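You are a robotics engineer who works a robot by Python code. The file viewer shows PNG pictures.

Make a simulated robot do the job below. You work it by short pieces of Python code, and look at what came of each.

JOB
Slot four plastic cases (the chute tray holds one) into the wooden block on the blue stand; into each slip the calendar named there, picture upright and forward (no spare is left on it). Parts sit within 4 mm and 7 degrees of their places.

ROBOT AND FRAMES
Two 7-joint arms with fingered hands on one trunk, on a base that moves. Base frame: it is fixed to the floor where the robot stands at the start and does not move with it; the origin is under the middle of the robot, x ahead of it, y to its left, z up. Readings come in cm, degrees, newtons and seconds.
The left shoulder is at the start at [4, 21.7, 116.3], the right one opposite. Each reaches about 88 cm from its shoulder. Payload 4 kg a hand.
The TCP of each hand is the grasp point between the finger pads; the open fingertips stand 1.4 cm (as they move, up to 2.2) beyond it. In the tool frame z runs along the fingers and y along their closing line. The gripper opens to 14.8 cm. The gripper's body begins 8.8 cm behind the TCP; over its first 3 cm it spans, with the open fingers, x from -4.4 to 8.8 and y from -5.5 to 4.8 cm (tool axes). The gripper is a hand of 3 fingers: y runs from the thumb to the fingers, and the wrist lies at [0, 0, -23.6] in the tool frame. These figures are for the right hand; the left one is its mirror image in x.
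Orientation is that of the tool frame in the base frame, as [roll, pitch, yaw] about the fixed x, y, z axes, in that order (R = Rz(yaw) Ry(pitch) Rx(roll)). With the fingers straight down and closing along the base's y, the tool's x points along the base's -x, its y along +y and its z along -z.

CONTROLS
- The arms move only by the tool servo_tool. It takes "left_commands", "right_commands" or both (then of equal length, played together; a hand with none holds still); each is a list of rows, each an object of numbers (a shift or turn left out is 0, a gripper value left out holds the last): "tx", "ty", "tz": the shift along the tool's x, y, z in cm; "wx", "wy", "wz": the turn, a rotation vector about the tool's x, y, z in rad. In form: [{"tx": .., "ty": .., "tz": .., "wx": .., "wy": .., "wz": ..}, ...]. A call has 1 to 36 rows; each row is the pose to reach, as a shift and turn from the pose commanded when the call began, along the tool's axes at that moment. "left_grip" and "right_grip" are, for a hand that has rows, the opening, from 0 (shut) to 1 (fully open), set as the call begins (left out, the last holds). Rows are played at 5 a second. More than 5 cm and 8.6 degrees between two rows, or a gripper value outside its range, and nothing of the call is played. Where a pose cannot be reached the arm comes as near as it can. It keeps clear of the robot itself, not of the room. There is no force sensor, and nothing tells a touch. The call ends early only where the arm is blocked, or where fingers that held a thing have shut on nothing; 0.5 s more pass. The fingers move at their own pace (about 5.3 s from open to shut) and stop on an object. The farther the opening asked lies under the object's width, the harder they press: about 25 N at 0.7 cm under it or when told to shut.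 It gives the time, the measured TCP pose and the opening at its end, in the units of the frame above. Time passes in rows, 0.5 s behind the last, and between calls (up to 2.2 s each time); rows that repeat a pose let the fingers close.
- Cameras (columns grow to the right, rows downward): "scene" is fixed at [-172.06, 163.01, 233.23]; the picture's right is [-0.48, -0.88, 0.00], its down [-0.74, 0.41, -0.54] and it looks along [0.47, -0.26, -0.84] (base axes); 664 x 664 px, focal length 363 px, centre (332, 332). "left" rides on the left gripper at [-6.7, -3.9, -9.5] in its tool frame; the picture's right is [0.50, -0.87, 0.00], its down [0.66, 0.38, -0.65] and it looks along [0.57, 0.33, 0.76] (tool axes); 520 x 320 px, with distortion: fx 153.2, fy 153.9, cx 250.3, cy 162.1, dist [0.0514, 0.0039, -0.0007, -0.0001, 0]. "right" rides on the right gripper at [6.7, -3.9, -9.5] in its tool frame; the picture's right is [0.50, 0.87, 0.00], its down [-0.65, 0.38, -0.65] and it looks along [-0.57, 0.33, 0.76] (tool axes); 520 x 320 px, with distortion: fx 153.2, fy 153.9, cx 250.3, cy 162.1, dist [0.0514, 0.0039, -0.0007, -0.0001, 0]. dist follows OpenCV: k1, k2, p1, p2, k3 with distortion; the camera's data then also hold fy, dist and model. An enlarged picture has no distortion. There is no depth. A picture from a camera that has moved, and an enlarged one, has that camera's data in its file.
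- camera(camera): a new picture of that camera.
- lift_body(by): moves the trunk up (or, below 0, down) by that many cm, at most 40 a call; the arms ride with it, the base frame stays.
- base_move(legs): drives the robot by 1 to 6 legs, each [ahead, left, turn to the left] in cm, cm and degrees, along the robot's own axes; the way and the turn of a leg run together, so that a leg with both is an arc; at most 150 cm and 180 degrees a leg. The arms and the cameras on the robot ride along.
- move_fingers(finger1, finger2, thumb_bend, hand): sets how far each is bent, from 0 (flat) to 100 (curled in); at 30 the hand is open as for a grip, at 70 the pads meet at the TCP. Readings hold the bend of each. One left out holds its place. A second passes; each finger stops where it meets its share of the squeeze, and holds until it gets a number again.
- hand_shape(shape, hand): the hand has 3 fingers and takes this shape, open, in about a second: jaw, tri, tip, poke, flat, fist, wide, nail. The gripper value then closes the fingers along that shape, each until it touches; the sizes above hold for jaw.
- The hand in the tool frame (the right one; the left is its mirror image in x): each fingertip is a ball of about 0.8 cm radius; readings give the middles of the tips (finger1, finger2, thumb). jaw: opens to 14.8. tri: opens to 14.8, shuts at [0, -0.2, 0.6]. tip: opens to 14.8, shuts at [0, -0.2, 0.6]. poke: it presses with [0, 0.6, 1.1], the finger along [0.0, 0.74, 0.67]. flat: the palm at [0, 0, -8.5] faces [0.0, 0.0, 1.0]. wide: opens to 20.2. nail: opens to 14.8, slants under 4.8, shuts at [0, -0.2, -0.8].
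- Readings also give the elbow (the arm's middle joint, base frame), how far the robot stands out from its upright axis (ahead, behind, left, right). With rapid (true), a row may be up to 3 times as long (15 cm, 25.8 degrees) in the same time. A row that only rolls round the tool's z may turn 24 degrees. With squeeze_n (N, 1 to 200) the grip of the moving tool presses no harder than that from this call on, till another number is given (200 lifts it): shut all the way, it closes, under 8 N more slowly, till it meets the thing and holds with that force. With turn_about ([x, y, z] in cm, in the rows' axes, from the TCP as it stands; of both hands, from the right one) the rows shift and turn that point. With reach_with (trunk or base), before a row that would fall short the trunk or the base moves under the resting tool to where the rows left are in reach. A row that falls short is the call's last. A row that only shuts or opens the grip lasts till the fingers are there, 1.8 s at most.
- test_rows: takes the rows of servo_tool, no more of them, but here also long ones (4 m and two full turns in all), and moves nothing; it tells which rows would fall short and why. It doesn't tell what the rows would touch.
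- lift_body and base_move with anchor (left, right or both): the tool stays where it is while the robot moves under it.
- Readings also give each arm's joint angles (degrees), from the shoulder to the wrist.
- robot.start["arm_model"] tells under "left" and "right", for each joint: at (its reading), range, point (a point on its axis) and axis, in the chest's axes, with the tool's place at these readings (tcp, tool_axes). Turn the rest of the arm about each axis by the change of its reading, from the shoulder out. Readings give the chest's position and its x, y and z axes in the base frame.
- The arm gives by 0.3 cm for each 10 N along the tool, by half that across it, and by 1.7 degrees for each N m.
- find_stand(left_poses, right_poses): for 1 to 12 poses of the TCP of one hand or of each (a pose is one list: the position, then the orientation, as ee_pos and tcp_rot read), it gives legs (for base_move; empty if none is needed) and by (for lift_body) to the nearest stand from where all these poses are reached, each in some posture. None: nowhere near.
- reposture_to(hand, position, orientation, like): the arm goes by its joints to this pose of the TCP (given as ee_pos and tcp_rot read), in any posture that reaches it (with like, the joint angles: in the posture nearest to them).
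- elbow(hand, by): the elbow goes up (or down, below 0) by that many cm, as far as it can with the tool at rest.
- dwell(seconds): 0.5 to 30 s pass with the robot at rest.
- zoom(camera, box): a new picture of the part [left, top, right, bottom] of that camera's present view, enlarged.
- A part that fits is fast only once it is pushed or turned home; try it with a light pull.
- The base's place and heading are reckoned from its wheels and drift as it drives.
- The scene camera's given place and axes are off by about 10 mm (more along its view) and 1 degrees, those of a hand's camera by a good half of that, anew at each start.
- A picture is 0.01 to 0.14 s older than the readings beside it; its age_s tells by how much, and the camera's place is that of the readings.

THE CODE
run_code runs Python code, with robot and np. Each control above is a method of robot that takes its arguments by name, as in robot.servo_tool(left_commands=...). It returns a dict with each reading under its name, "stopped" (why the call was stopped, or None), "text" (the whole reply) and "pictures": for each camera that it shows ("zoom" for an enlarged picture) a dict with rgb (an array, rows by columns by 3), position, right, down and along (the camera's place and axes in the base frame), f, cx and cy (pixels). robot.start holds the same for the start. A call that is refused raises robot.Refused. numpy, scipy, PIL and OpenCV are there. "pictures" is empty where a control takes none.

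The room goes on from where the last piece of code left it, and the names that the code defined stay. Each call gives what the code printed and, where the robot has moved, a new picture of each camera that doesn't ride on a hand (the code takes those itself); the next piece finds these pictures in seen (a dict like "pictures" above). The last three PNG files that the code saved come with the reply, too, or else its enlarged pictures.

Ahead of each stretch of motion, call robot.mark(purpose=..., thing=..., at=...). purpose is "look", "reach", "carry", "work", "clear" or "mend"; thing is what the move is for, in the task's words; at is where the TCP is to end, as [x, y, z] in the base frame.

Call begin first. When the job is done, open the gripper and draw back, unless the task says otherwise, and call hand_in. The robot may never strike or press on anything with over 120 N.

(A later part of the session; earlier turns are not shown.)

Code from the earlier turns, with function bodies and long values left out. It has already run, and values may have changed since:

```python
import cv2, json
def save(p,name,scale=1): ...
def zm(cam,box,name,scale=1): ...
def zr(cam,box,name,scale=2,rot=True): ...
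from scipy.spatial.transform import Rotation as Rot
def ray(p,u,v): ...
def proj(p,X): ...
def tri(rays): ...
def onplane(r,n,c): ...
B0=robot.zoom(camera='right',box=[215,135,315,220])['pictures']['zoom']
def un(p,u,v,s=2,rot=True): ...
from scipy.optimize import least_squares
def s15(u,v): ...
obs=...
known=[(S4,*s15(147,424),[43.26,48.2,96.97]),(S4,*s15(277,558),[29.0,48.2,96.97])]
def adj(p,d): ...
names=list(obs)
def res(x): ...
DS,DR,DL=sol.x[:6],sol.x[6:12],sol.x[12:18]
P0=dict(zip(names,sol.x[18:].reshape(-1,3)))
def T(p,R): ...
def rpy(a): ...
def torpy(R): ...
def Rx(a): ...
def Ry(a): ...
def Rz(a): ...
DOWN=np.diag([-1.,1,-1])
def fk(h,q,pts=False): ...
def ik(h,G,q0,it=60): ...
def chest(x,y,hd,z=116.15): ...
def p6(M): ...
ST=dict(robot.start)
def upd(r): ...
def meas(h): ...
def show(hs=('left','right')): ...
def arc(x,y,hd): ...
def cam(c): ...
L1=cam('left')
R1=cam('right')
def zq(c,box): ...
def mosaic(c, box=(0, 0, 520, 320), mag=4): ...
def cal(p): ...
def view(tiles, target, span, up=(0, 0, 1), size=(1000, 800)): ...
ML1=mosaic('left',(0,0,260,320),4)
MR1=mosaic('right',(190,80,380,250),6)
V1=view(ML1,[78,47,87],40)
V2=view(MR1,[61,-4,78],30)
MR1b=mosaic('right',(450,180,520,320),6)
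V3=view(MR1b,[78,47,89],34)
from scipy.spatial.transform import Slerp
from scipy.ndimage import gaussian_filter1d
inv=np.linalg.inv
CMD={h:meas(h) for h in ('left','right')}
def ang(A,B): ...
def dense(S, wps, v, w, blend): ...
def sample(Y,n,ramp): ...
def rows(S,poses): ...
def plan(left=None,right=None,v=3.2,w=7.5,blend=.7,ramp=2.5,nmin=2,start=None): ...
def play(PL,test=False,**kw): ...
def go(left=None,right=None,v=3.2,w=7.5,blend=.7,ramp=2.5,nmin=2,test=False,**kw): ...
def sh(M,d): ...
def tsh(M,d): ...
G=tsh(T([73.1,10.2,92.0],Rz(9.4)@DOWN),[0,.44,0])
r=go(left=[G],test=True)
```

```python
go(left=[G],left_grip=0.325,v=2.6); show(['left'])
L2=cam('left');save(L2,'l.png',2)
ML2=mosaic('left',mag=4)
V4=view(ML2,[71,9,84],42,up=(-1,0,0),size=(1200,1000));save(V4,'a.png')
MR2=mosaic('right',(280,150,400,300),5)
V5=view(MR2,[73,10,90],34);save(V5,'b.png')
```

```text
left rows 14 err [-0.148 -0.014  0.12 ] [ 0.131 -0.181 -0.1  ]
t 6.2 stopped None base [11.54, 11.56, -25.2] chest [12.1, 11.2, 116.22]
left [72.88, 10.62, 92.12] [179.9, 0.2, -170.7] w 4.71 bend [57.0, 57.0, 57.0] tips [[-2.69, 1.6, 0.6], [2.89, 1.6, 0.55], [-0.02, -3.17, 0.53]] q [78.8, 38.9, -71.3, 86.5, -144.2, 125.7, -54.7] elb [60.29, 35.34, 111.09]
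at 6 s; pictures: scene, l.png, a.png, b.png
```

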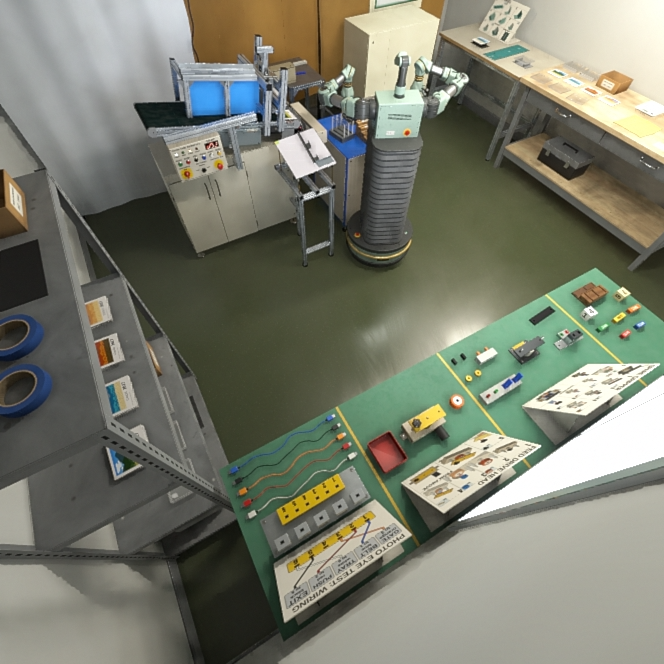

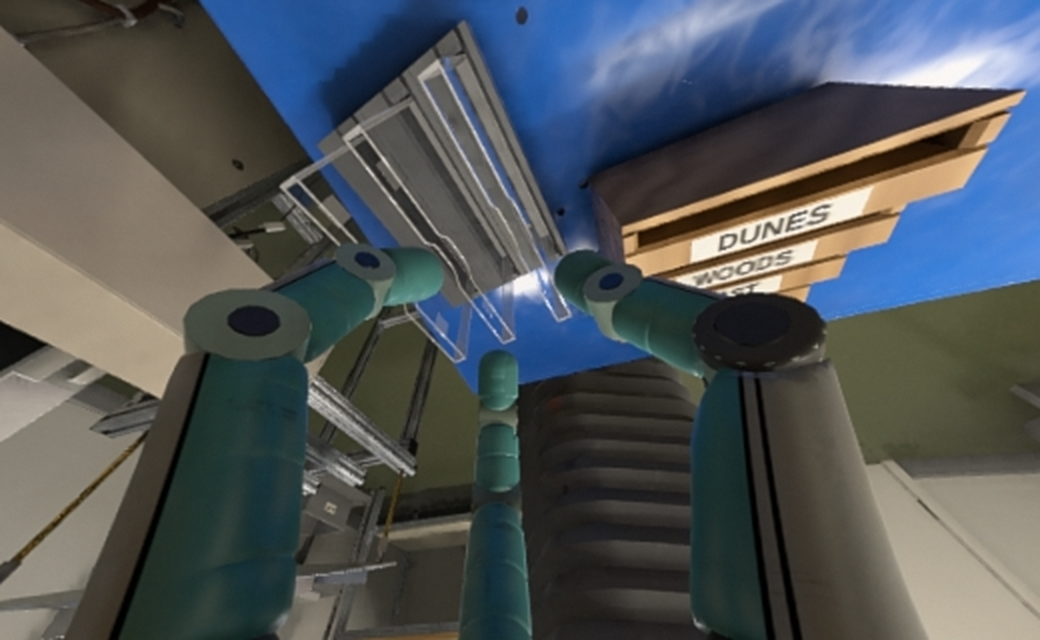

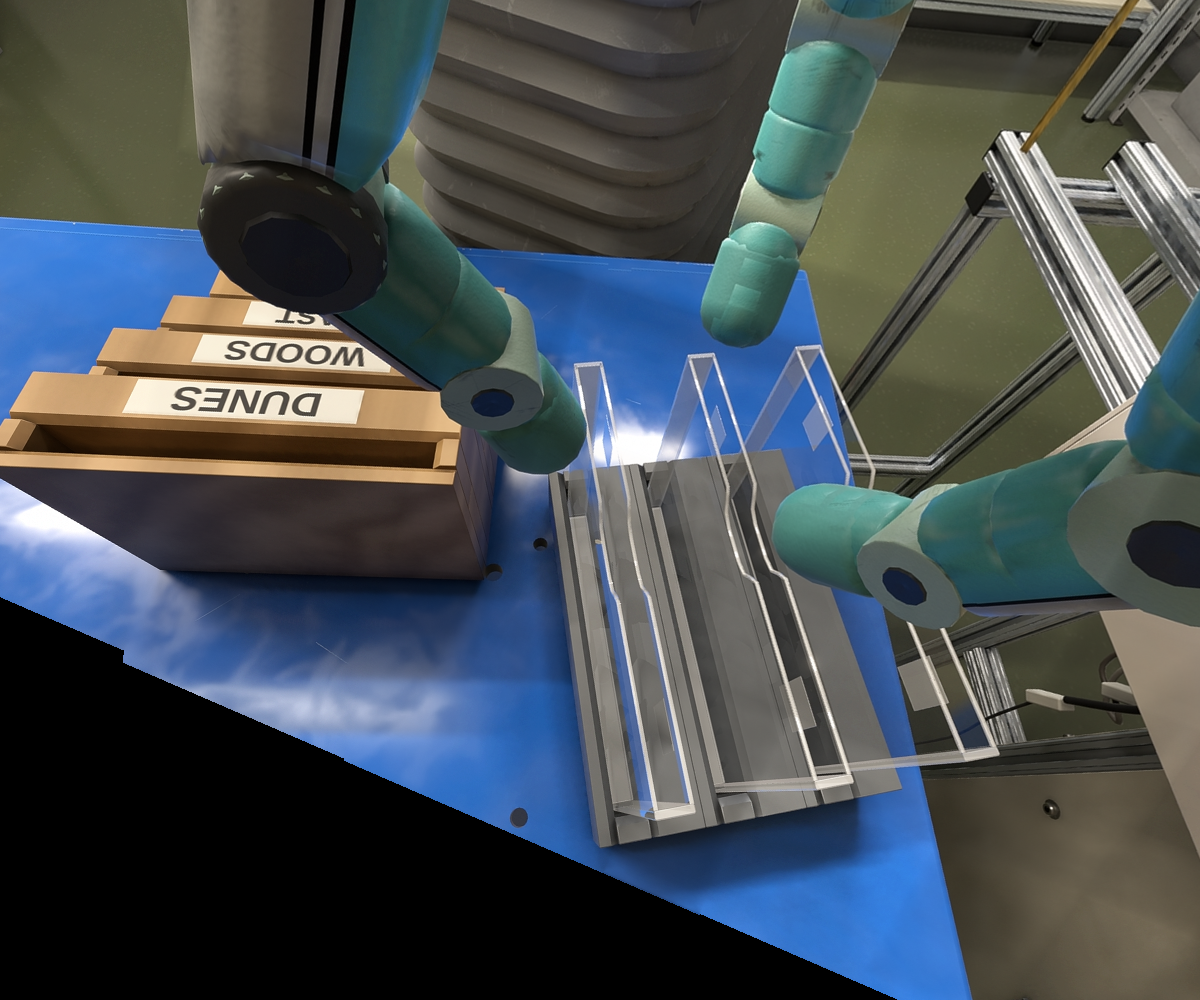

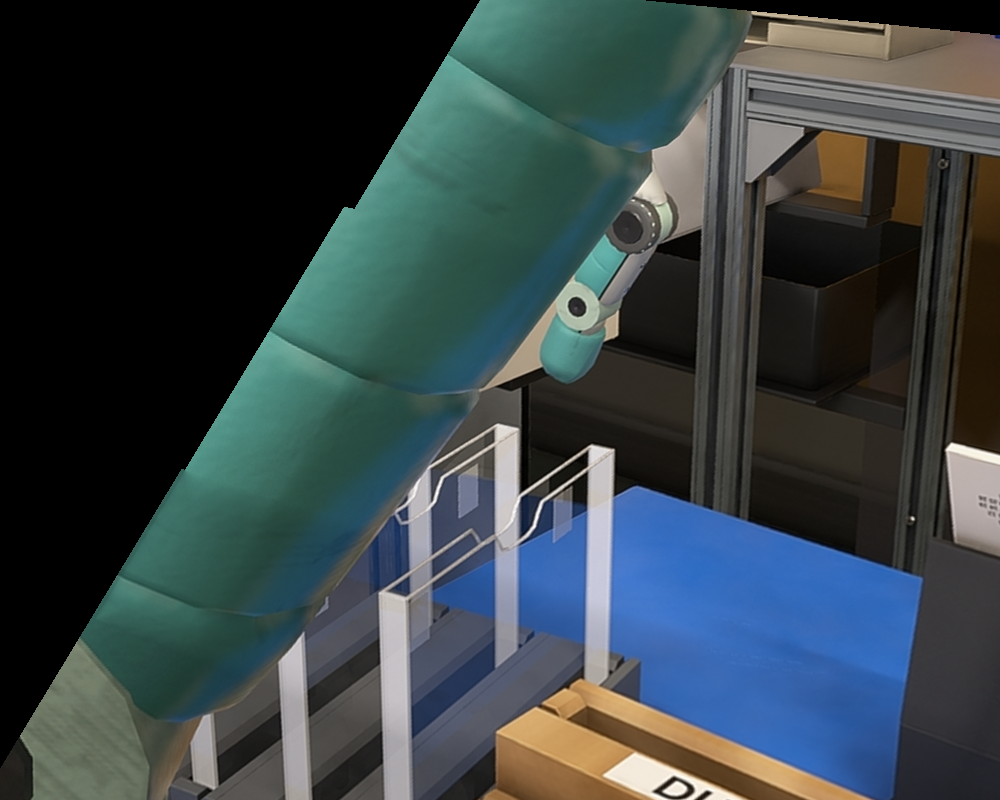

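```python
def camdir(p,u,v):
    o,d=ray(p,u,v); c=p.get('calsrc',p)
    return np.array([d@c['right'],d@c['down'],d@c['along']])
def nomT(p):
    s=p.get('src',p); return T(s['position'],Rot.from_matrix(np.stack([s['right'],s['down'],s['along']],1)).as_matrix())
def D6(d): return T(d[:3],Rot.from_rotvec(np.radians(d[3:6])).as_matrix())
def xf(M,p): return np.asarray(p,float)@M[:3,:3].T+M[:3,3]
PAR={};PRI={};OB=[]
def par(n,v,s=None,mu=None):
    PAR[n]=np.atleast_1d(np.array(v,float)); 
    if s is not None: PRI[n]=(PAR[n].copy() if mu is None else np.array(mu,float),np.array(s,float))
def ob(key,c,p,uv,fn,sig=1.0,odo=None):
    if c!='scene' and 'n_'+key not in PAR: par('n_'+key,np.zeros(6),[.06,.06,.06,.1,.1,.1])
    d=camdir(p,*uv); e1=np.cross(d,[0,1,0]);e1/=np.linalg.norm(e1);e2=np.cross(d,e1)
    OB.append(dict(key=key,c=c,M=nomT(p),E=np.stack([e1,e2])*p['f']/sig,fn=fn,odo=odo,uv=uv))
def camT(P,o):
    M=o['M']@D6(P[o['c']])
    if o['c']!='scene': M=M@D6(P['n_'+o['key']])
    if o['odo']: q=P[o['odo']];M=T([q[0],q[1],0],Rz(q[2]))@M
    return M
def solve(free=None,verbose=True):
    keys=list(PAR) if free is None else free
    def unpack(x):
        P=dict(PAR);i=0
        for k in keys:P[k]=x[i:i+len(PAR[k])];i+=len(PAR[k])
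        return P
    def f(x):
        P=unpack(x);r=[];cache={}
        for o in OB:
            if o['key'] not in cache: cache[o['key']]=camT(P,o)
            M=cache[o['key']];d=(o['fn'](P)-M[:3,3])@M[:3,:3];r.append(o['E']@d/np.linalg.norm(d))
        for k in keys:
            if k in PRI:r.append((P[k]-PRI[k][0])/PRI[k][1])
        return np.concatenate(r)
    s=least_squares(f,np.concatenate([PAR[k] for k in keys]),loss='soft_l1',f_scale=2,max_nfev=25)
    PAR.update(unpack(s.x));e=np.linalg.norm(s.fun[:2*len(OB)].reshape(-1,2),axis=1)
    sd=unpack(np.sqrt(np.diag(np.linalg.pinv(s.jac.T@s.jac))))
    if verbose:
        print('rms',np.sqrt((e**2).mean()),[(OB[i]['key'],np.round(OB[i]['uv']).tolist(),round(e[i],1)) for i in np.argsort(-e)[:5]])
        for k in keys: print(k,PAR[k],'' if k.startswith('n_') else ('+-',sd[k].round(2).tolist()))
par('left',DL,[.4]*3+[.6]*3,np.zeros(6));par('right',DR,[.4]*3+[.6]*3,np.zeros(6));par('scene',DS,[1,1,2,1,1,1],np.zeros(6))
par('odo0',[0,0,0],[.4,.4,.4])
par('blk',[52.8,-3.95,72.25,0]);par('bd',[16.2,4.2,4.2,2.0,16.8])
par('cd',[14.2,1.04]);par('ctop',[85.4])
par('c3',[73.1,10.2,9.4]);par('c2',[72.4,14.3,9.4]);par('c1',[71.7,18.4,9.4])
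def rz(a):
    c,s=np.cos(np.radians(a)),np.sin(np.radians(a));return np.array([[c,-s,0],[s,c,0],[0,0,1]])
def blk(P,p): b=P['blk'];return b[:3]+rz(b[3])@np.array(p)
def step(i,s): return lambda P: blk(P,[i*P['bd'][1],s*P['bd'][0]/2,P['bd'][2]+i*P['bd'][3]])
def back(s,top): return lambda P: blk(P,[P['bd'][4],s*P['bd'][0]/2,top*(P['bd'][2]+3*P['bd'][3])])
def fbot(s): return lambda P: blk(P,[0,s*P['bd'][0]/2,0])
def cpt(n,a,b): return lambda P: np.r_[P[n][:2],P['ctop']]+rz(P[n][2])@[a*P['cd'][0]/2,b*P['cd'][1]/2,0]
def fix(X): X=np.array(X,float); return lambda P:X
def free(n): return lambda P:P[n]
for uv,fn in [((123,473),step(0,1)),((585,737),step(0,-1)),((213,346),step(1,1)),((678,584),step(1,-1)),((299,224),step(2,1)),((763,437),step(2,-1)),((381,107),step(3,1)),((846,297),step(3,-1)),((459,57),back(1,1)),((911,226),back(-1,1)),((143,571),fbot(1)),((858,484),back(-1,0))]: ob('R1','right',V2,uv,fn)
for uv,fn in [((379,591),cpt('c3',-1,1)),((408,597),cpt('c3',-1,-1)),((589,445),cpt('c3',1,1)),((615,449),cpt('c3',1,-1)),((494,423),cpt('c2',1,1)),((519,427),cpt('c2',1,-1)),((581,679),back(1,1)),((496,731),step(3,1))]: ob('R2','right',V5,uv,fn)
for uv,fn in [((454,485),back(1,1)),((482,579),back(1,0)),((163,570),back(-1,0)),((33,373),step(3,-1)),((113,329),step(2,-1)),((174,296),step(1,-1)),((219,271),step(0,-1)),
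  ((574,363),cpt('c3',-1,-1)),((602,362),cpt('c3',-1,1)),((654,820),cpt('c3',1,-1)),((695,814),cpt('c3',1,1)),((687,355),cpt('c2',-1,-1)),((714,353),cpt('c2',-1,1)),((815,789),cpt('c2',1,-1)),((853,783),cpt('c2',1,1)),((794,347),cpt('c1',-1,-1)),((821,345),cpt('c1',-1,1)),((963,760),cpt('c1',1,-1)),((999,754),cpt('c1',1,1))]: ob('L2','left',V4,uv,fn)
for uv,fn in [((245,373),step(0,1)),((596,541),step(0,-1)),((303,275),step(1,1)),((654,427),step(1,-1)),((360,180),step(2,1)),((711,317),step(2,-1)),((413,87),step(3,1)),((764,210),step(3,-1)),((470,39),back(1,1)),((809,153),back(-1,1)),((784,337),back(-1,0))]: ob('R0','right',B0,un(B0,*uv),fn,.6,'odo0')
fm={'blkFLt':step(0,1),'blkFLb':fbot(1),'blkFRb':fbot(-1),'blkBLt':back(1,1),'c3nL':cpt('c3',-1,1),'c3nR':cpt('c3',-1,-1),'c3fL':cpt('c3',1,1),'c3fR':cpt('c3',1,-1)}
for n in names:
    if n=='standFL': continue
    if n not in fm: par(n,P0[n])
    for c,p,u,v in obs[n]: ob({'s':'S','r':'R0','l':'L0'}[c],{'s':'scene','r':'right','l':'left'}[c],p,(u,v),fm.get(n,free(n)),1.5 if c=='s' else .8,'odo0' if c!='s' else None)
def od(n,X): return lambda P: rz(P[n][2])@X+np.r_[P[n][:2],0]
for p,u,v,X in known: ob('S','scene',p,(u,v),od('odo0',np.array(X)),2)
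tips=xf(meas('left'),ST['left_fingertips']); print(proj(V4,tips),proj(V5,tips))
for uv,X in zip([(815,527),(735,313),(547,433)],tips): ob('L2','left',V4,uv,fix(X),4)
ob('R2','right',V5,(566,356),fix(tips[2]),3)
ob('R1','right',V3,(677,198),free('valley')); ob('R1','right',V3,(241,605),free('beigeNL'),2); ob('L1','left',V1,(215,758),free('beigeNL'),2)
solve()
```

```text
[[817.505 524.704]
 [738.926 309.727]
 [551.43  432.714]] [[490.718 313.849]
 [403.679 358.298]
 [573.076 356.955]]
rms 0.8230474349219634 [('R1', [381, 107], np.float64(2.9)), ('R0', [363.0, 121.0], np.float64(2.2)), ('L2', [482, 579], np.float64(1.9)), ('R0', [221.0, 18.0], np.float64(1.8)), ('R0', [127.0, 152.0], np.float64(1.7))]
left [ 0.133 -0.076  0.631  0.175  0.116 -0.814] ('+-', [0.08, 0.09, 0.11, 0.22, 0.21, 0.23])
right [-0.178 -0.448  0.382  0.321  0.037  0.05 ] ('+-', [0.2, 0.19, 0.22, 0.12, 0.18, 0.2])
scene [ 0.703  0.582  1.035 -0.228  0.504  0.257] ('+-', [0.79, 0.67, 1.3, 0.14, 0.15, 0.18])
odo0 [-0.278 -0.296 -0.1  ] ('+-', [0.12, 0.14, 0.12])
blk [53.014 -4.364 72.007 -0.109] ('+-', [0.14, 0.11, 0.12, 0.25])
bd [16.383  4.194  4.311  2.044 16.725] ('+-', [0.07, 0.02, 0.05, 0.02, 0.07])
cd [14.309  1.052] ('+-', [0.07, 0.02])
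ctop [85.321] ('+-', [0.08])
c3 [73.206  9.725  9.45 ] ('+-', [0.07, 0.05, 0.26])
c2 [72.508 13.872  9.606] ('+-', [0.07, 0.06, 0.28])
c1 [71.808 18.011  9.618] ('+-', [0.08, 0.07, 0.32])
n_R1 [-0.004 -0.004  0.03  -0.051  0.017 -0.051] 
n_R2 [ 0.008 -0.007 -0.006  0.01  -0.01   0.025] 
n_L2 [ 0.033  0.013  0.011 -0.022  0.01  -0.001] 
n_R0 [-0.008  0.002 -0.016  0.05  -0.006  0.026] 
rackNLb [63.127 19.292 72.179] ('+-', [0.14, 0.15, 0.16])
k1L [82.775 -1.816 87.898] ('+-', [0.19, 0.12, 0.13])
k1R [ 82.913 -15.426  87.902] ('+-', [0.25, 0.14, 0.16])
k2L [ 83.049 -16.631  87.83 ] ('+-', [0.26, 0.14, 0.16])
k3L [94.055 -1.638 83.93 ] ('+-', [0.24, 0.14, 0.16])
k3R [ 94.269 -15.321  83.864] ('+-', [0.3, 0.16, 0.18])
k4L [ 94.353 -16.415  83.844] ('+-', [0.3, 0.16, 0.19])
panL [83.859 -1.097 83.831] ('+-', [0.2, 0.12, 0.14])
panR [ 84.336 -30.946  83.835] ('+-', [0.39, 0.22, 0.25])
beigeFL [110.662  39.971  85.827] ('+-', [0.35, 0.24, 0.21])
beigeFR [110.648  32.622  85.852] ('+-', [0.34, 0.22, 0.21])
beigeNL [64.425 40.174 85.592] ('+-', [0.12, 0.14, 0.12])
valley [88.418 51.325 93.92 ] ('+-', [0.21, 0.21, 0.12])
plateC [23.477 47.476 86.828] ('+-', [0.24, 0.2, 0.15])
n_L0 [ 0.015 -0.002  0.01   0.011  0.043 -0.007] 
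plateD [24.062 77.401 84.802] ('+-', [0.34, 0.28, 0.19])
stop [28.584 48.733 89.847] ('+-', [0.23, 0.18, 0.14])
n_L1 [-0.047 -0.012 -0.01   0.016 -0.051 -0.011]
at 6 s; pictures: none, as the robot has not moved
```

```python
def setcal():
    global DL,DR,DS
    DL,DR,DS=PAR['left'],PAR['right'],PAR['scene']
setcal()
def casegrasp(n): c=PAR[n]; return tsh(T([c[0],c[1],85.3-2.2],Rz(9.55)@DOWN),[0,.44,0])
G=casegrasp('c3'); G=sh(G,[.1,0,-.08])
go(left=[sh(G,[0,0,5]),(G,1.5)],left_grip=0.29,v=2.5)
show(['left'])
def grip(h,g,sq=None,n=1):
    kw={h+'_commands':[{'tx':0.}]*n,h+'_grip':g}
    if sq: kw['squeeze_n']=sq
    r=upd(robot.servo_tool(**kw)); M=meas(h)
    print('grip err',M[:3,3]-CMD[h][:3,3],np.degrees(Rot.from_matrix(M[:3,:3]@CMD[h][:3,:3].T).as_rotvec())); show([h]); return r
ML3=mosaic('left',(130,0,390,240),mag=4)
V6=view(ML3,[73,9.7,83],26,up=(-1,0,0),size=(1000,900));save(V6,'a.png')
```

```text
left rows 8 err [-0.203 -0.189  0.25 ] [ 0.115 -0.082 -0.25 ]
t 8.2 stopped None base [11.54, 11.56, -25.2] chest [12.18, 11.19, 116.15]
left [73.03, 9.97, 83.27] [179.9, 0.1, -170.7] w 4.27 bend [59.0, 58.0, 58.0] tips [[-2.52, 1.37, 0.53], [2.55, 1.53, 0.61], [-0.01, -3.02, 0.61]] q [70.3, 37.2, -73.0, 82.8, -143.6, 113.1, -49.9] elb [59.46, 34.74, 106.58]
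at 8 s; pictures: scene, a.png
```

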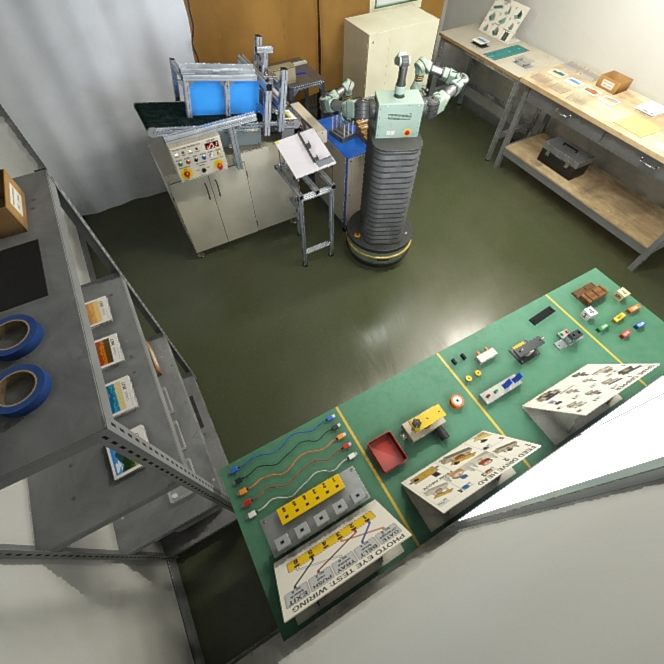

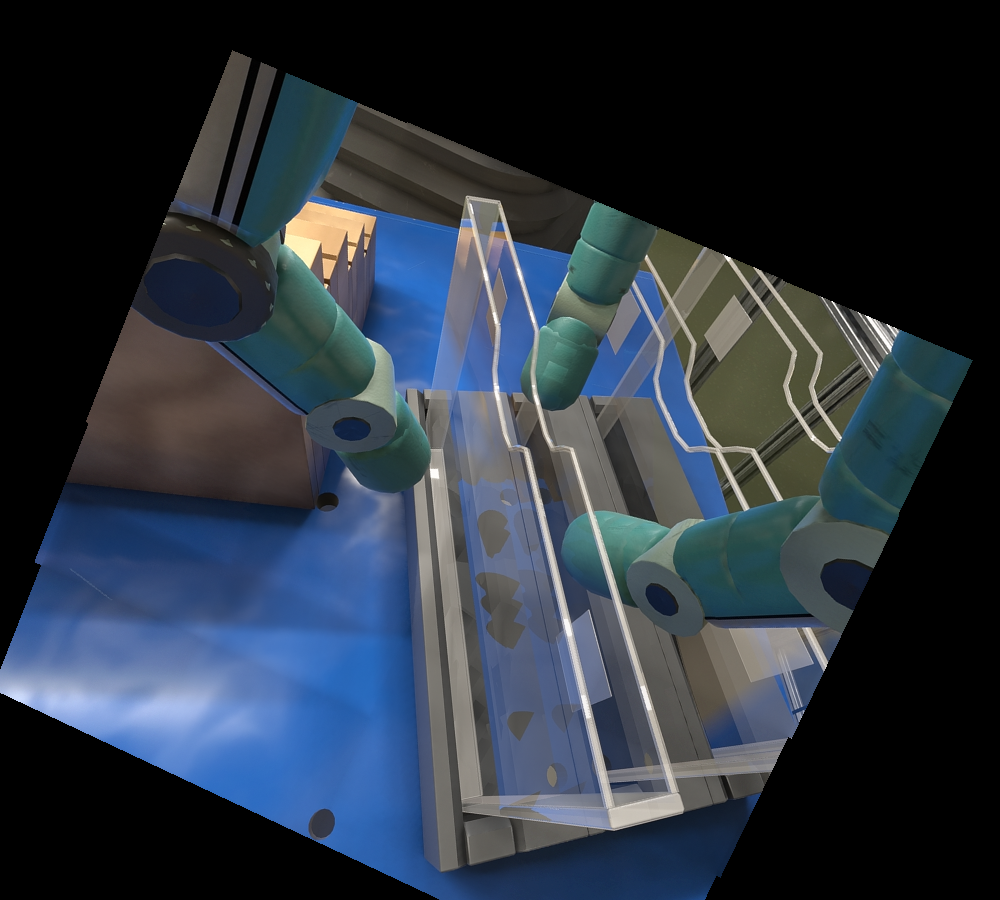

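```python
for uv,fn in [((466,196),cpt('c3',-1,-1)),((501,200),cpt('c3',-1,1)),((611,830),cpt('c3',1,-1)),((684,813),cpt('c3',1,1)),((312,508),back(1,0)),((376,217),step(0,1))]: ob('L3','left',V6,uv,fn)
solve(['left','right','blk','bd','cd','ctop','c3','c2','c1','n_L2','n_L3','n_R1','n_R2','n_R0','odo0']);setcal()
print('case in tool',xf(inv(meas('left')),[cpt('c3',a,0)(PAR) for a in (-1,1)]))
grip('left',0.0,15)
ML4=mosaic('left',(130,0,390,240),mag=4)
V7=view(ML4,[73,9.7,83],26,up=(-1,0,0),size=(1000,900));save(V7,'a.png')
V8=view(ML2,[68.5,-4.3,82.4],20,up=(-1,0,0),size=(1400,500));save(V8,'b.png')
V9=view(MR1,[56,-4.3,76.3],18,size=(1400,900));save(V9,'c.png')
```

```text
rms 0.8292158957733969 [('R1', [381, 107], np.float64(2.9)), ('R0', [363.0, 121.0], np.float64(2.2)), ('R0', [221.0, 18.0], np.float64(1.7)), ('R0', [127.0, 152.0], np.float64(1.6)), ('L2', [454, 485], np.float64(1.6))]
left [ 0.105 -0.147  0.677  0.081  0.127 -0.833] ('+-', [0.06, 0.07, 0.06, 0.15, 0.13, 0.13])
right [-0.172 -0.438  0.384  0.33   0.034  0.055] ('+-', [0.1, 0.09, 0.09, 0.1, 0.1, 0.08])
blk [52.988 -4.373 72.045 -0.116] ('+-', [0.05, 0.04, 0.05, 0.07])
bd [16.368  4.193  4.308  2.039 16.716] ('+-', [0.03, 0.01, 0.04, 0.01, 0.03])
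cd [14.295  1.04 ] ('+-', [0.05, 0.01])
ctop [85.334] ('+-', [0.03])
c3 [73.181  9.718  9.47 ] ('+-', [0.04, 0.03, 0.12])
c2 [72.482 13.856  9.579] ('+-', [0.04, 0.04, 0.18])
c1 [71.78  17.987  9.554] ('+-', [0.04, 0.05, 0.23])
n_L2 [ 0.056  0.061 -0.013 -0.042  0.06   0.034] 
n_L3 [-0.036 -0.079  0.021  0.045 -0.066 -0.04 ] 
n_R1 [-0.002 -0.007  0.027 -0.047  0.022 -0.05 ] 
n_R2 [ 0.008 -0.008 -0.005  0.01  -0.003  0.016] 
n_R0 [-0.01   0.007 -0.014  0.045 -0.018  0.034] 
odo0 [-0.302 -0.298 -0.091] ('+-', [0.08, 0.07, 0.09])
case in tool [[ 7.036 -0.291 -2.076]
 [-7.26  -0.248 -2.051]]
grip err [-0.213 -0.189  0.23 ] [ 0.115 -0.082 -0.25 ]
t 10.5 stopped None base [11.54, 11.56, -25.2] chest [12.19, 11.19, 116.15]
left [73.02, 9.97, 83.25] [179.9, 0.1, -170.7] w 1.16 bend [71.0, 71.0, 65.0] tips [[-0.59, 0.52, 0.57], [0.6, 0.44, 0.37], [0.01, -1.58, 0.59]] q [70.3, 37.2, -72.9, 82.8, -143.5, 113.1, -49.9] elb [59.18, 34.63, 106.72]
at 10 s; pictures: scene, a.png, b.png, c.png
```

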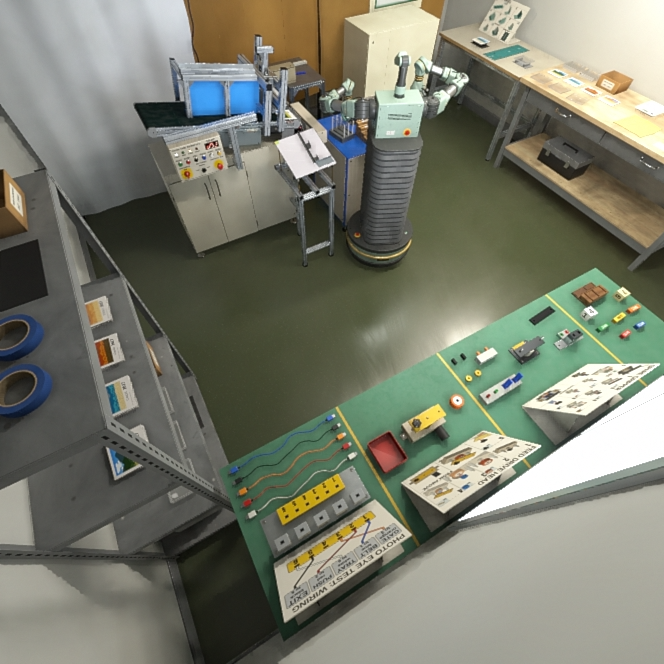

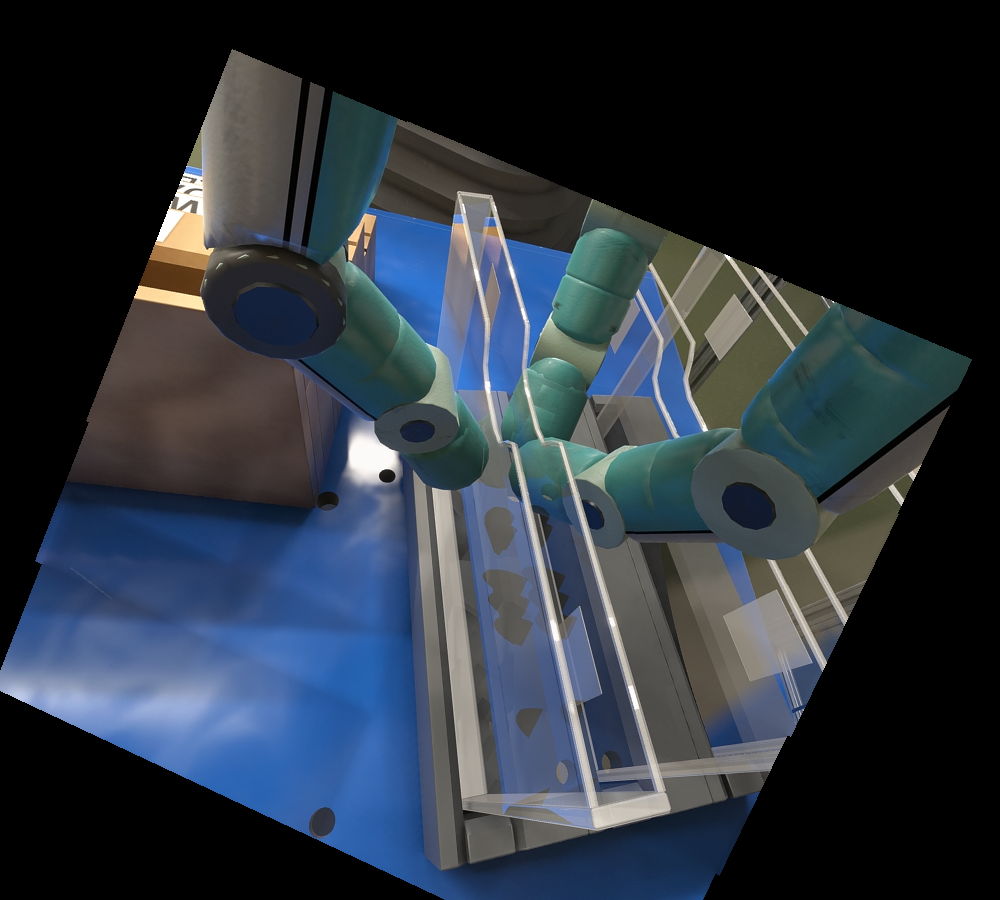

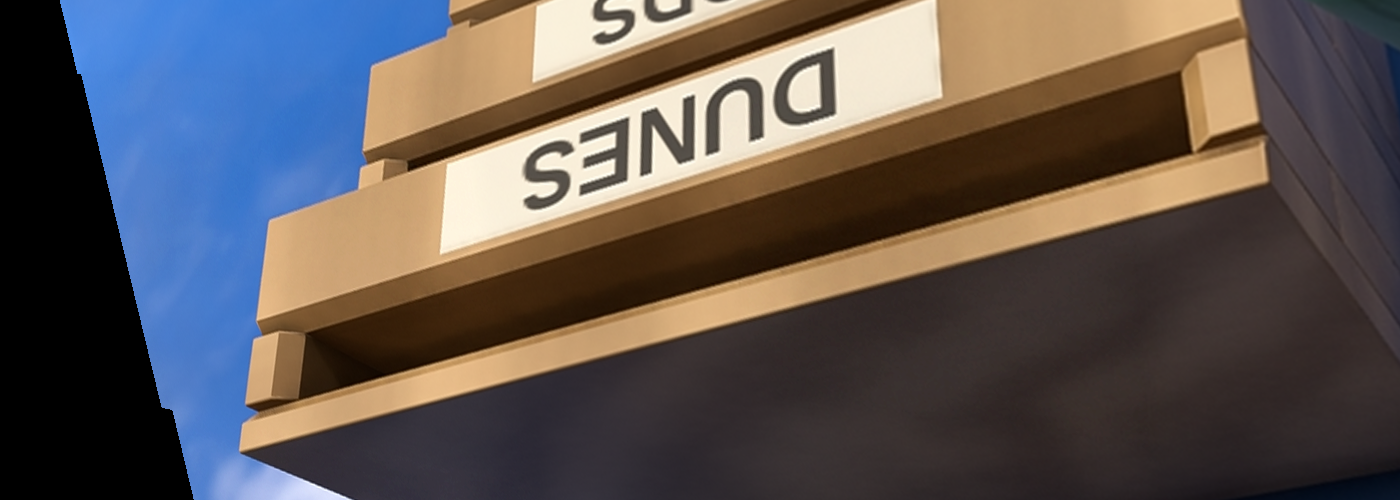

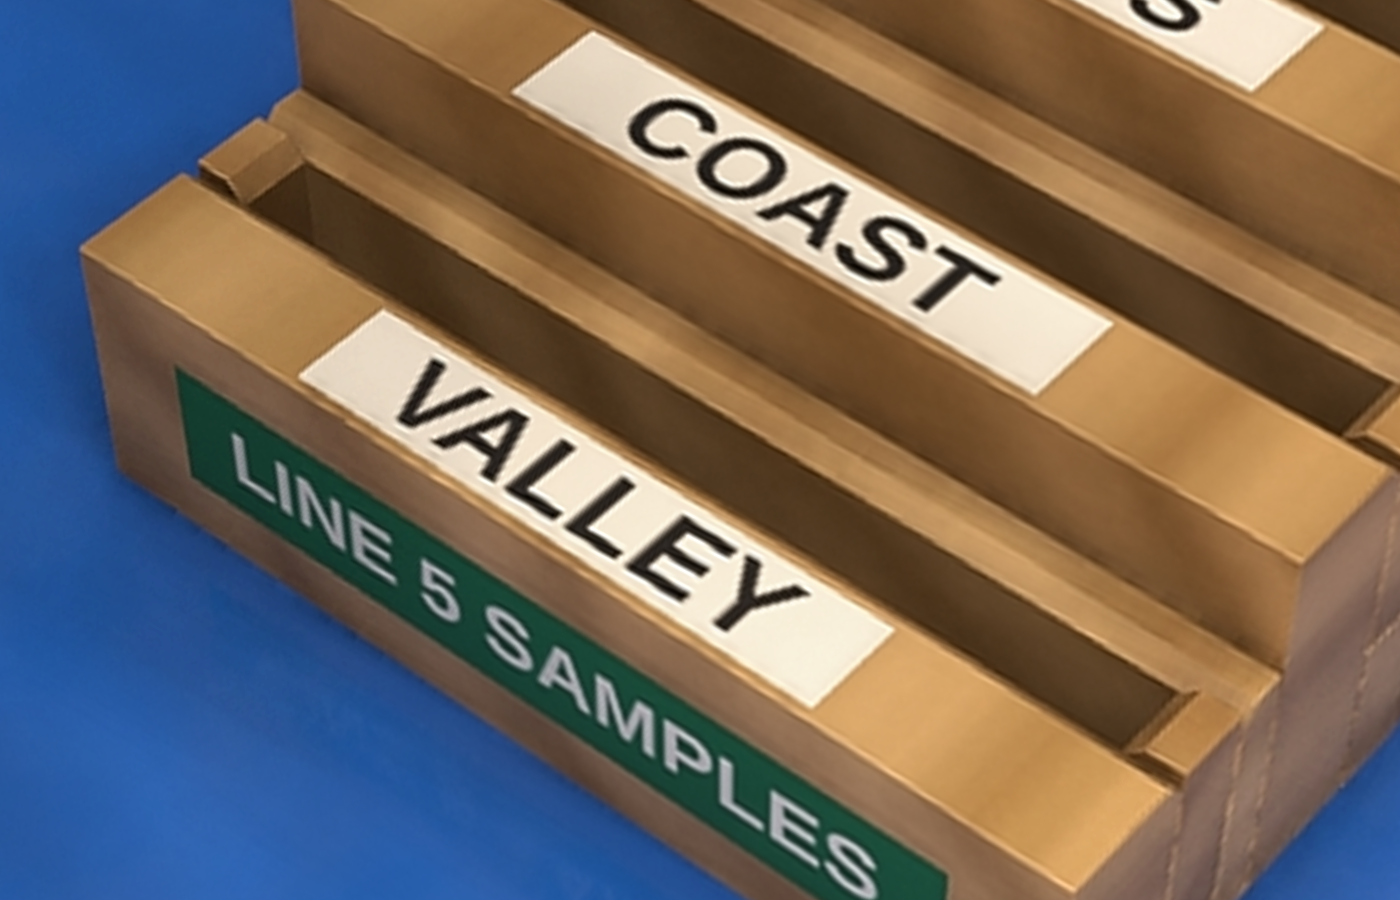

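```python
zt4=PAR['blk'][2]+PAR['bd'][2]+3*PAR['bd'][3]
for uv in [(270,220),(257,321),(253,339),(246,403),(243,424),(240,452),(281,331),(274,398),(1245,38),(1260,122),(1199,53),(1210,137),(1269,183)]: print(uv,onplane(ray(V8,*uv),[0,0,1],zt4))
for uv in [(80,248),(186,174),(198,162),(263,117),(300,89),(1073,894),(1185,777),(1243,711),(1280,671)]: print(uv,onplane(ray(V9,*uv),[0,0,1],76.35))
S=CMD['left']
H=T([55.85-.5,-4.38,79.3+10.4],Rz(89.9)@DOWN)
PL=plan(left=[(sh(S,[0,0,5]),2),sh(S,[0,0,13]),T([68,3,98],Rz(30)@DOWN),T([57,-3.5,96],Rz(80)@DOWN),H])
for M in PL['left']: print(M[:3,3],torpy(M)[2].round(0),xf(M,[[-7.1,-.5,10.4],[7.1,-.5,10.4]]).round(1).tolist())
play(PL,test=True)
```

```text
(270, 220) [ 65.642 -12.428  82.47 ]
(257, 321) [ 67.509 -12.44   82.47 ]
(253, 339) [ 67.821 -12.481  82.47 ]
(246, 403) [ 68.947 -12.459  82.47 ]
(243, 424) [ 69.304 -12.468  82.47 ]
(240, 452) [ 69.779 -12.457  82.47 ]
(281, 331) [ 67.831 -11.856  82.47 ]
(274, 398) [ 68.998 -11.837  82.47 ]
(1245, 38) [67.846  3.849 82.47 ]
(1260, 122) [69.015  3.861 82.47 ]
(1199, 53) [67.859  3.286 82.47 ]
(1210, 137) [69.027  3.267 82.47 ]
(1269, 183) [69.821  3.849 82.47 ]
(80, 248) [52.996  3.829 76.35 ]
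(186, 174) [54.925  3.787 76.35 ]
(198, 162) [55.2    3.834 76.35 ]
(263, 117) [56.423  3.803 76.35 ]
(300, 89) [57.17  3.82 76.35]
(1073, 894) [ 52.917 -12.54   76.35 ]
(1185, 777) [ 55.119 -12.547  76.35 ]
(1243, 711) [ 56.375 -12.505  76.35 ]
(1280, 671) [ 57.17  -12.495  76.35 ]
[73.233 10.159 83.399] -170.0 [[80.3, 10.8, 73.0], [66.3, 8.5, 73.0]]
[73.233 10.159 84.536] -170.0 [[80.3, 10.8, 74.1], [66.3, 8.5, 74.1]]
[73.233 10.159 86.378] -170.0 [[80.3, 10.8, 76.0], [66.3, 8.5, 76.0]]
[73.233 10.159 88.624] -170.0 [[80.3, 10.8, 78.2], [66.3, 8.5, 78.2]]
[73.224 10.147 91.388] -170.0 [[80.3, 10.8, 81.0], [66.3, 8.5, 81.0]]
[73.056  9.916 94.163] -170.0 [[80.1, 10.7, 83.8], [66.2, 8.2, 83.8]]
[72.213  8.764 96.046] -166.0 [[79.2, 9.9, 85.6], [65.4, 6.6, 85.6]]
[70.666  6.653 96.967] -160.0 [[77.5, 8.6, 86.6], [64.1, 3.8, 86.6]]
[68.951  4.424 97.551] -154.0 [[75.5, 7.1, 87.2], [62.8, 0.8, 87.2]]
[67.295  2.745 97.756] -147.0 [[73.5, 6.2, 87.4], [61.6, -1.6, 87.4]]
[65.713  1.658 97.578] -140.0 [[71.4, 5.9, 87.2], [60.6, -3.3, 87.2]]
[64.151  0.725 97.3  ] -133.0 [[69.3, 5.6, 86.9], [59.7, -4.8, 86.9]]
[62.589 -0.197 97.016] -125.0 [[67.1, 5.3, 86.6], [58.9, -6.3, 86.6]]
[61.028 -1.12  96.732] -118.0 [[64.8, 4.9, 86.3], [58.1, -7.6, 86.3]]
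[59.47  -2.04  96.437] -111.0 [[62.5, 4.4, 86.0], [57.4, -8.8, 86.0]]
[57.978 -2.918 95.925] -104.0 [[60.2, 3.8, 85.5], [56.7, -9.9, 85.5]]
[56.786 -3.603 94.436] -98.0 [[58.3, 3.3, 84.0], [56.2, -10.7, 84.0]]
[55.966 -4.051 91.998] -94.0 [[56.9, 3.0, 81.6], [56.0, -11.2, 81.6]]
[55.503 -4.299 90.279] -91.0 [[56.1, 2.8, 79.9], [55.9, -11.4, 79.9]]
[55.35 -4.38 89.7 ] -90.0 [[55.9, 2.7, 79.3], [55.8, -11.5, 79.3]]
20 every row is in reach
left fingertips at the last pose, as now bent (base frame): [[54.7, -3.9, 89.3], [54.7, -5.1, 89.4], [56.8, -4.5, 89.2]]
at 10 s; pictures: scene
```

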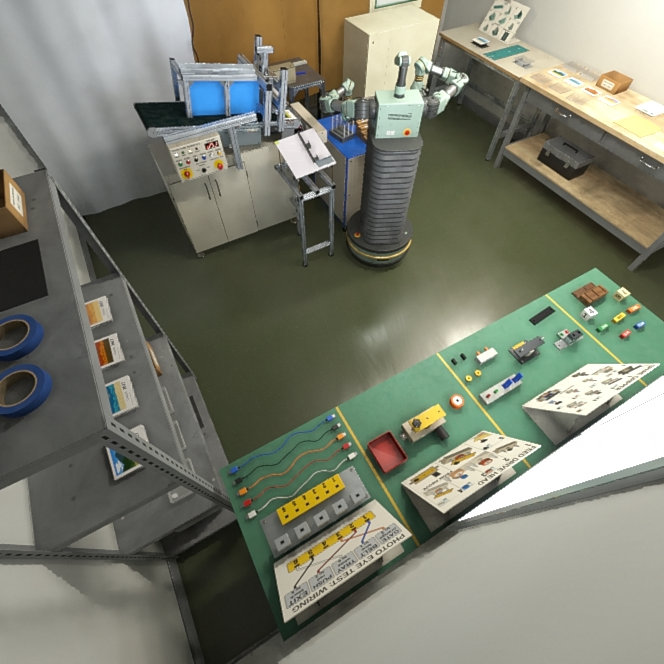

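```python
robot.mark(purpose='carry',thing='first plastic case into the VALLEY slot of the wooden block',at=[55.3,-4.4,83.3])
play(PL); show(['left'])
ML5=mosaic('left',(130,0,390,240),mag=4)
V10=view(ML5,xf(meas('left'),[-2,-.5,3]),30,up=(0,-1,0),size=(900,1100));save(V10,'a.png')
MR5=mosaic('right',(275,130,380,270),6)
V11=view(MR5,[56,-4,84],26,size=(1100,1100));save(V11,'b.png')
```

```text
left rows 20 err [-0.34 -0.2   0.07] [0.2 0.2 0.1]
t 15.0 stopped None base [11.54, 11.56, -25.2] chest [12.19, 11.19, 116.19]
left [55.01, -4.58, 89.77] [179.8, 0.2, -90.0] w 1.1 bend [71.0, 71.0, 65.0] tips [[-0.59, 0.52, 0.57], [0.53, 0.55, 0.38], [0.01, -1.58, 0.59]] q [77.6, 18.8, -78.0, 102.6, -143.5, 124.7, 63.0] elb [59.76, 22.72, 109.23]
at 15 s; pictures: scene, a.png, b.png
```

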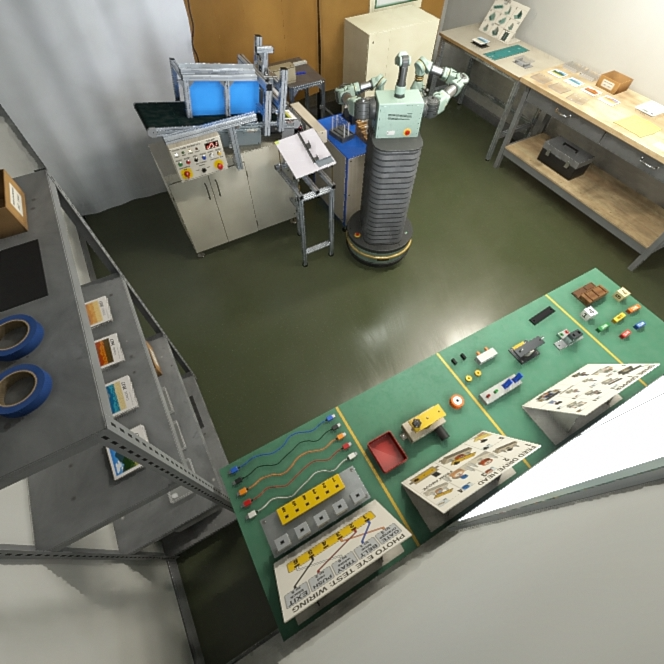

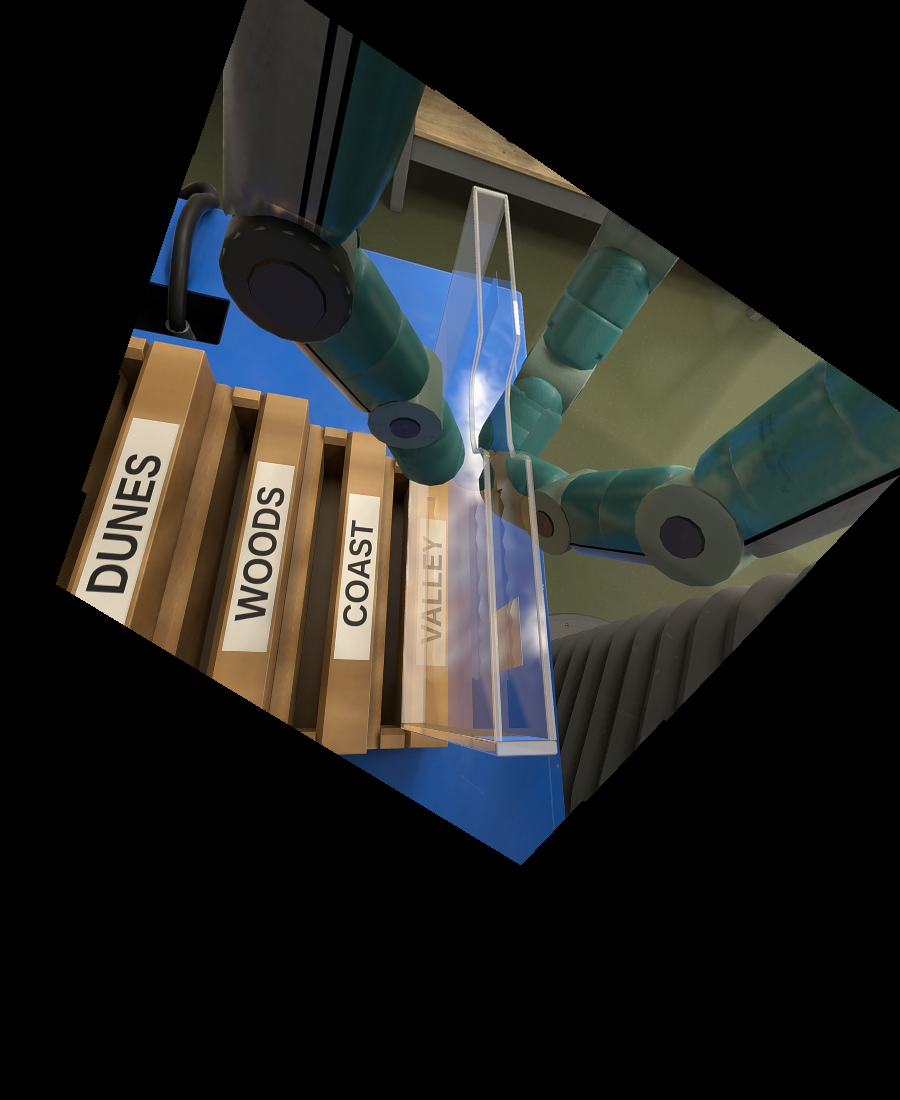

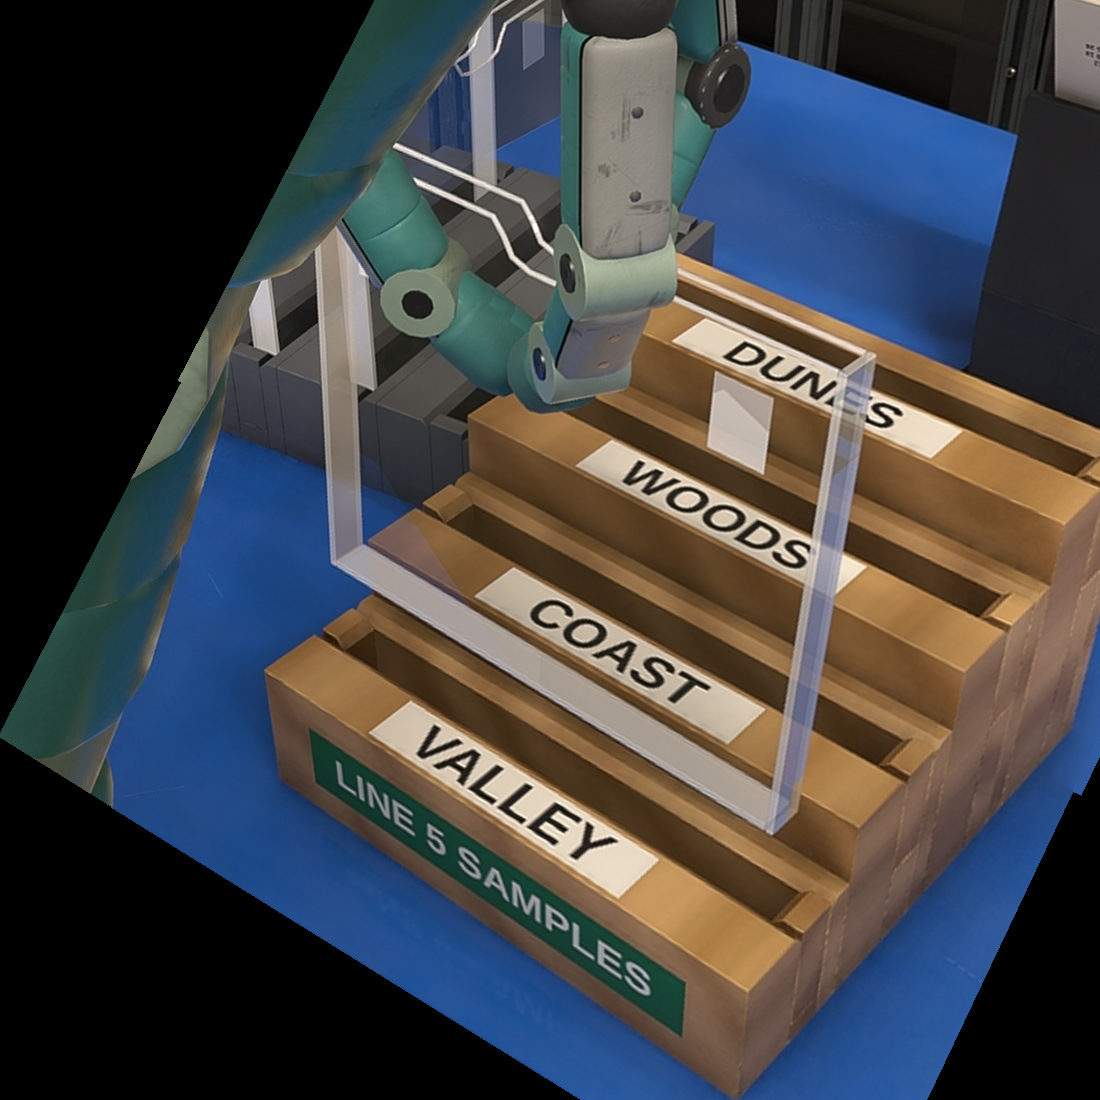

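```python
par('ch',[12.5])
def poseT(v): return T(v[:3],Rot.from_rotvec(np.radians(v[3:6])).as_matrix())
def hc(n,a,b,c): return lambda P: xf(poseT(P[n]),[a*P['cd'][1]/2,b*P['cd'][0]/2,-c*P['ch'][0]])
par('h1',[55.6,-4.5,91.8,0,0,0])
for uv,fn in [((472,186),hc('h1',1,-1,0)),((507,194),hc('h1',-1,-1,0)),((497,755),hc('h1',1,1,0)),((557,753),hc('h1',-1,1,0)),((401,726),hc('h1',1,1,1)),((204,351),step(3,-1)),((309,400),step(2,-1)),((384,435),step(1,-1)),((367,753),step(1,1)),((447,746),step(0,1))]: ob('L5','left',V10,uv,fn)
for uv,fn in [((331,562),hc('h1',-1,1,1)),((773,834),hc('h1',-1,-1,1)),((799,808),hc('h1',1,-1,1)),((849,376),hc('h1',-1,-1,0)),((876,356),hc('h1',1,-1,0)),((265,668),step(0,1)),((748,992),step(0,-1)),((468,416),step(2,1)),((964,670),step(2,-1)),((1064,523),step(3,-1)),((281,782),fbot(1)),((859,826),step(1,-1))]: ob('R5','right',V11,uv,fn,1.3)
solve();setcal()
print([hc('h1',0,b,c)(PAR) for c in (0,1) for b in (1,-1)])
```

```text
rms 0.8963988866921937 [('R1', [381, 107], np.float64(3.2)), ('R0', [363.0, 121.0], np.float64(2.2)), ('R5', [265, 668], np.float64(2.1)), ('L5', [384, 435], np.float64(2.1)), ('L2', [454, 485], np.float64(2.0))]
left [ 0.124 -0.149  0.73   0.085  0.104 -0.603] ('+-', [0.06, 0.07, 0.08, 0.15, 0.18, 0.17])
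right [-0.064 -0.491  0.328  0.445 -0.021  0.156] ('+-', [0.16, 0.13, 0.16, 0.1, 0.14, 0.16])
scene [ 0.15   0.295  1.177 -0.264  0.585  0.33 ] ('+-', [0.73, 0.6, 1.21, 0.14, 0.14, 0.16])
odo0 [-0.211 -0.244 -0.081] ('+-', [0.11, 0.12, 0.11])
blk [52.92  -4.318 72.051 -0.22 ] ('+-', [0.08, 0.08, 0.1, 0.2])
bd [16.333  4.188  4.356  2.022 16.7  ] ('+-', [0.05, 0.02, 0.04, 0.01, 0.05])
cd [14.287  1.03 ] ('+-', [0.05, 0.01])
ctop [85.319] ('+-', [0.07])
c3 [73.139  9.721  9.286] ('+-', [0.05, 0.04, 0.2])
c2 [72.452 13.857  9.389] ('+-', [0.06, 0.05, 0.24])
c1 [71.766 17.981  9.336] ('+-', [0.08, 0.06, 0.27])
n_R1 [ 0.025  0.031  0.062 -0.1    0.007 -0.065] 
n_R2 [ 0.005  0.002 -0.011 -0.032 -0.01   0.044] 
n_L2 [ 0.044  0.068 -0.014 -0.066  0.038 -0.013] 
n_R0 [ 0.001  0.015 -0.012  0.001 -0.009  0.045] 
rackNLb [63.08  19.302 72.204] ('+-', [0.13, 0.14, 0.15])
k1L [82.668 -1.819 87.883] ('+-', [0.19, 0.1, 0.13])
k1R [ 82.767 -15.408  87.893] ('+-', [0.24, 0.1, 0.15])
k2L [ 82.9   -16.612  87.822] ('+-', [0.25, 0.1, 0.15])
k3L [93.932 -1.662 83.904] ('+-', [0.23, 0.12, 0.15])
k3R [ 94.11  -15.326  83.843] ('+-', [0.29, 0.12, 0.17])
k4L [ 94.19  -16.418  83.824] ('+-', [0.29, 0.12, 0.17])
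panL [83.748 -1.104 83.82 ] ('+-', [0.19, 0.1, 0.14])
panR [ 84.134 -30.9    83.843] ('+-', [0.37, 0.16, 0.23])
beigeFL [110.629  39.867  85.771] ('+-', [0.33, 0.23, 0.21])
beigeFR [110.598  32.525  85.797] ('+-', [0.32, 0.21, 0.2])
beigeNL [64.429 40.139 85.599] ('+-', [0.11, 0.13, 0.11])
valley [88.44  51.25  93.877] ('+-', [0.2, 0.21, 0.11])
plateC [23.565 47.53  86.829] ('+-', [0.22, 0.17, 0.14])
n_L0 [ 0.022 -0.002  0.008  0.009  0.049 -0.006] 
plateD [24.226 77.389 84.766] ('+-', [0.32, 0.25, 0.18])
stop [28.679 48.768 89.839] ('+-', [0.21, 0.16, 0.14])
n_L1 [-0.052 -0.013 -0.011  0.017 -0.055 -0.012] 
n_L3 [-0.043 -0.061  0.018  0.027 -0.046 -0.053] 
ch [12.258] ('+-', [0.07])
h1 [55.828 -4.585 91.829  0.829  2.437 -0.05 ] ('+-', [0.07, 0.07, 0.08, 0.16, 0.21, 0.23])
n_L5 [0.028 0.007 0.011 0.013 0.015 0.072] 
n_R5 [-0.033 -0.063 -0.026  0.173  0.011 -0.021] 
[array([55.836,  2.557, 91.932]), array([ 55.82 , -11.728,  91.726]), array([55.315,  2.735, 79.687]), array([ 55.298, -11.55 ,  79.48 ])]
at 15 s; pictures: none, as the robot has not moved
```

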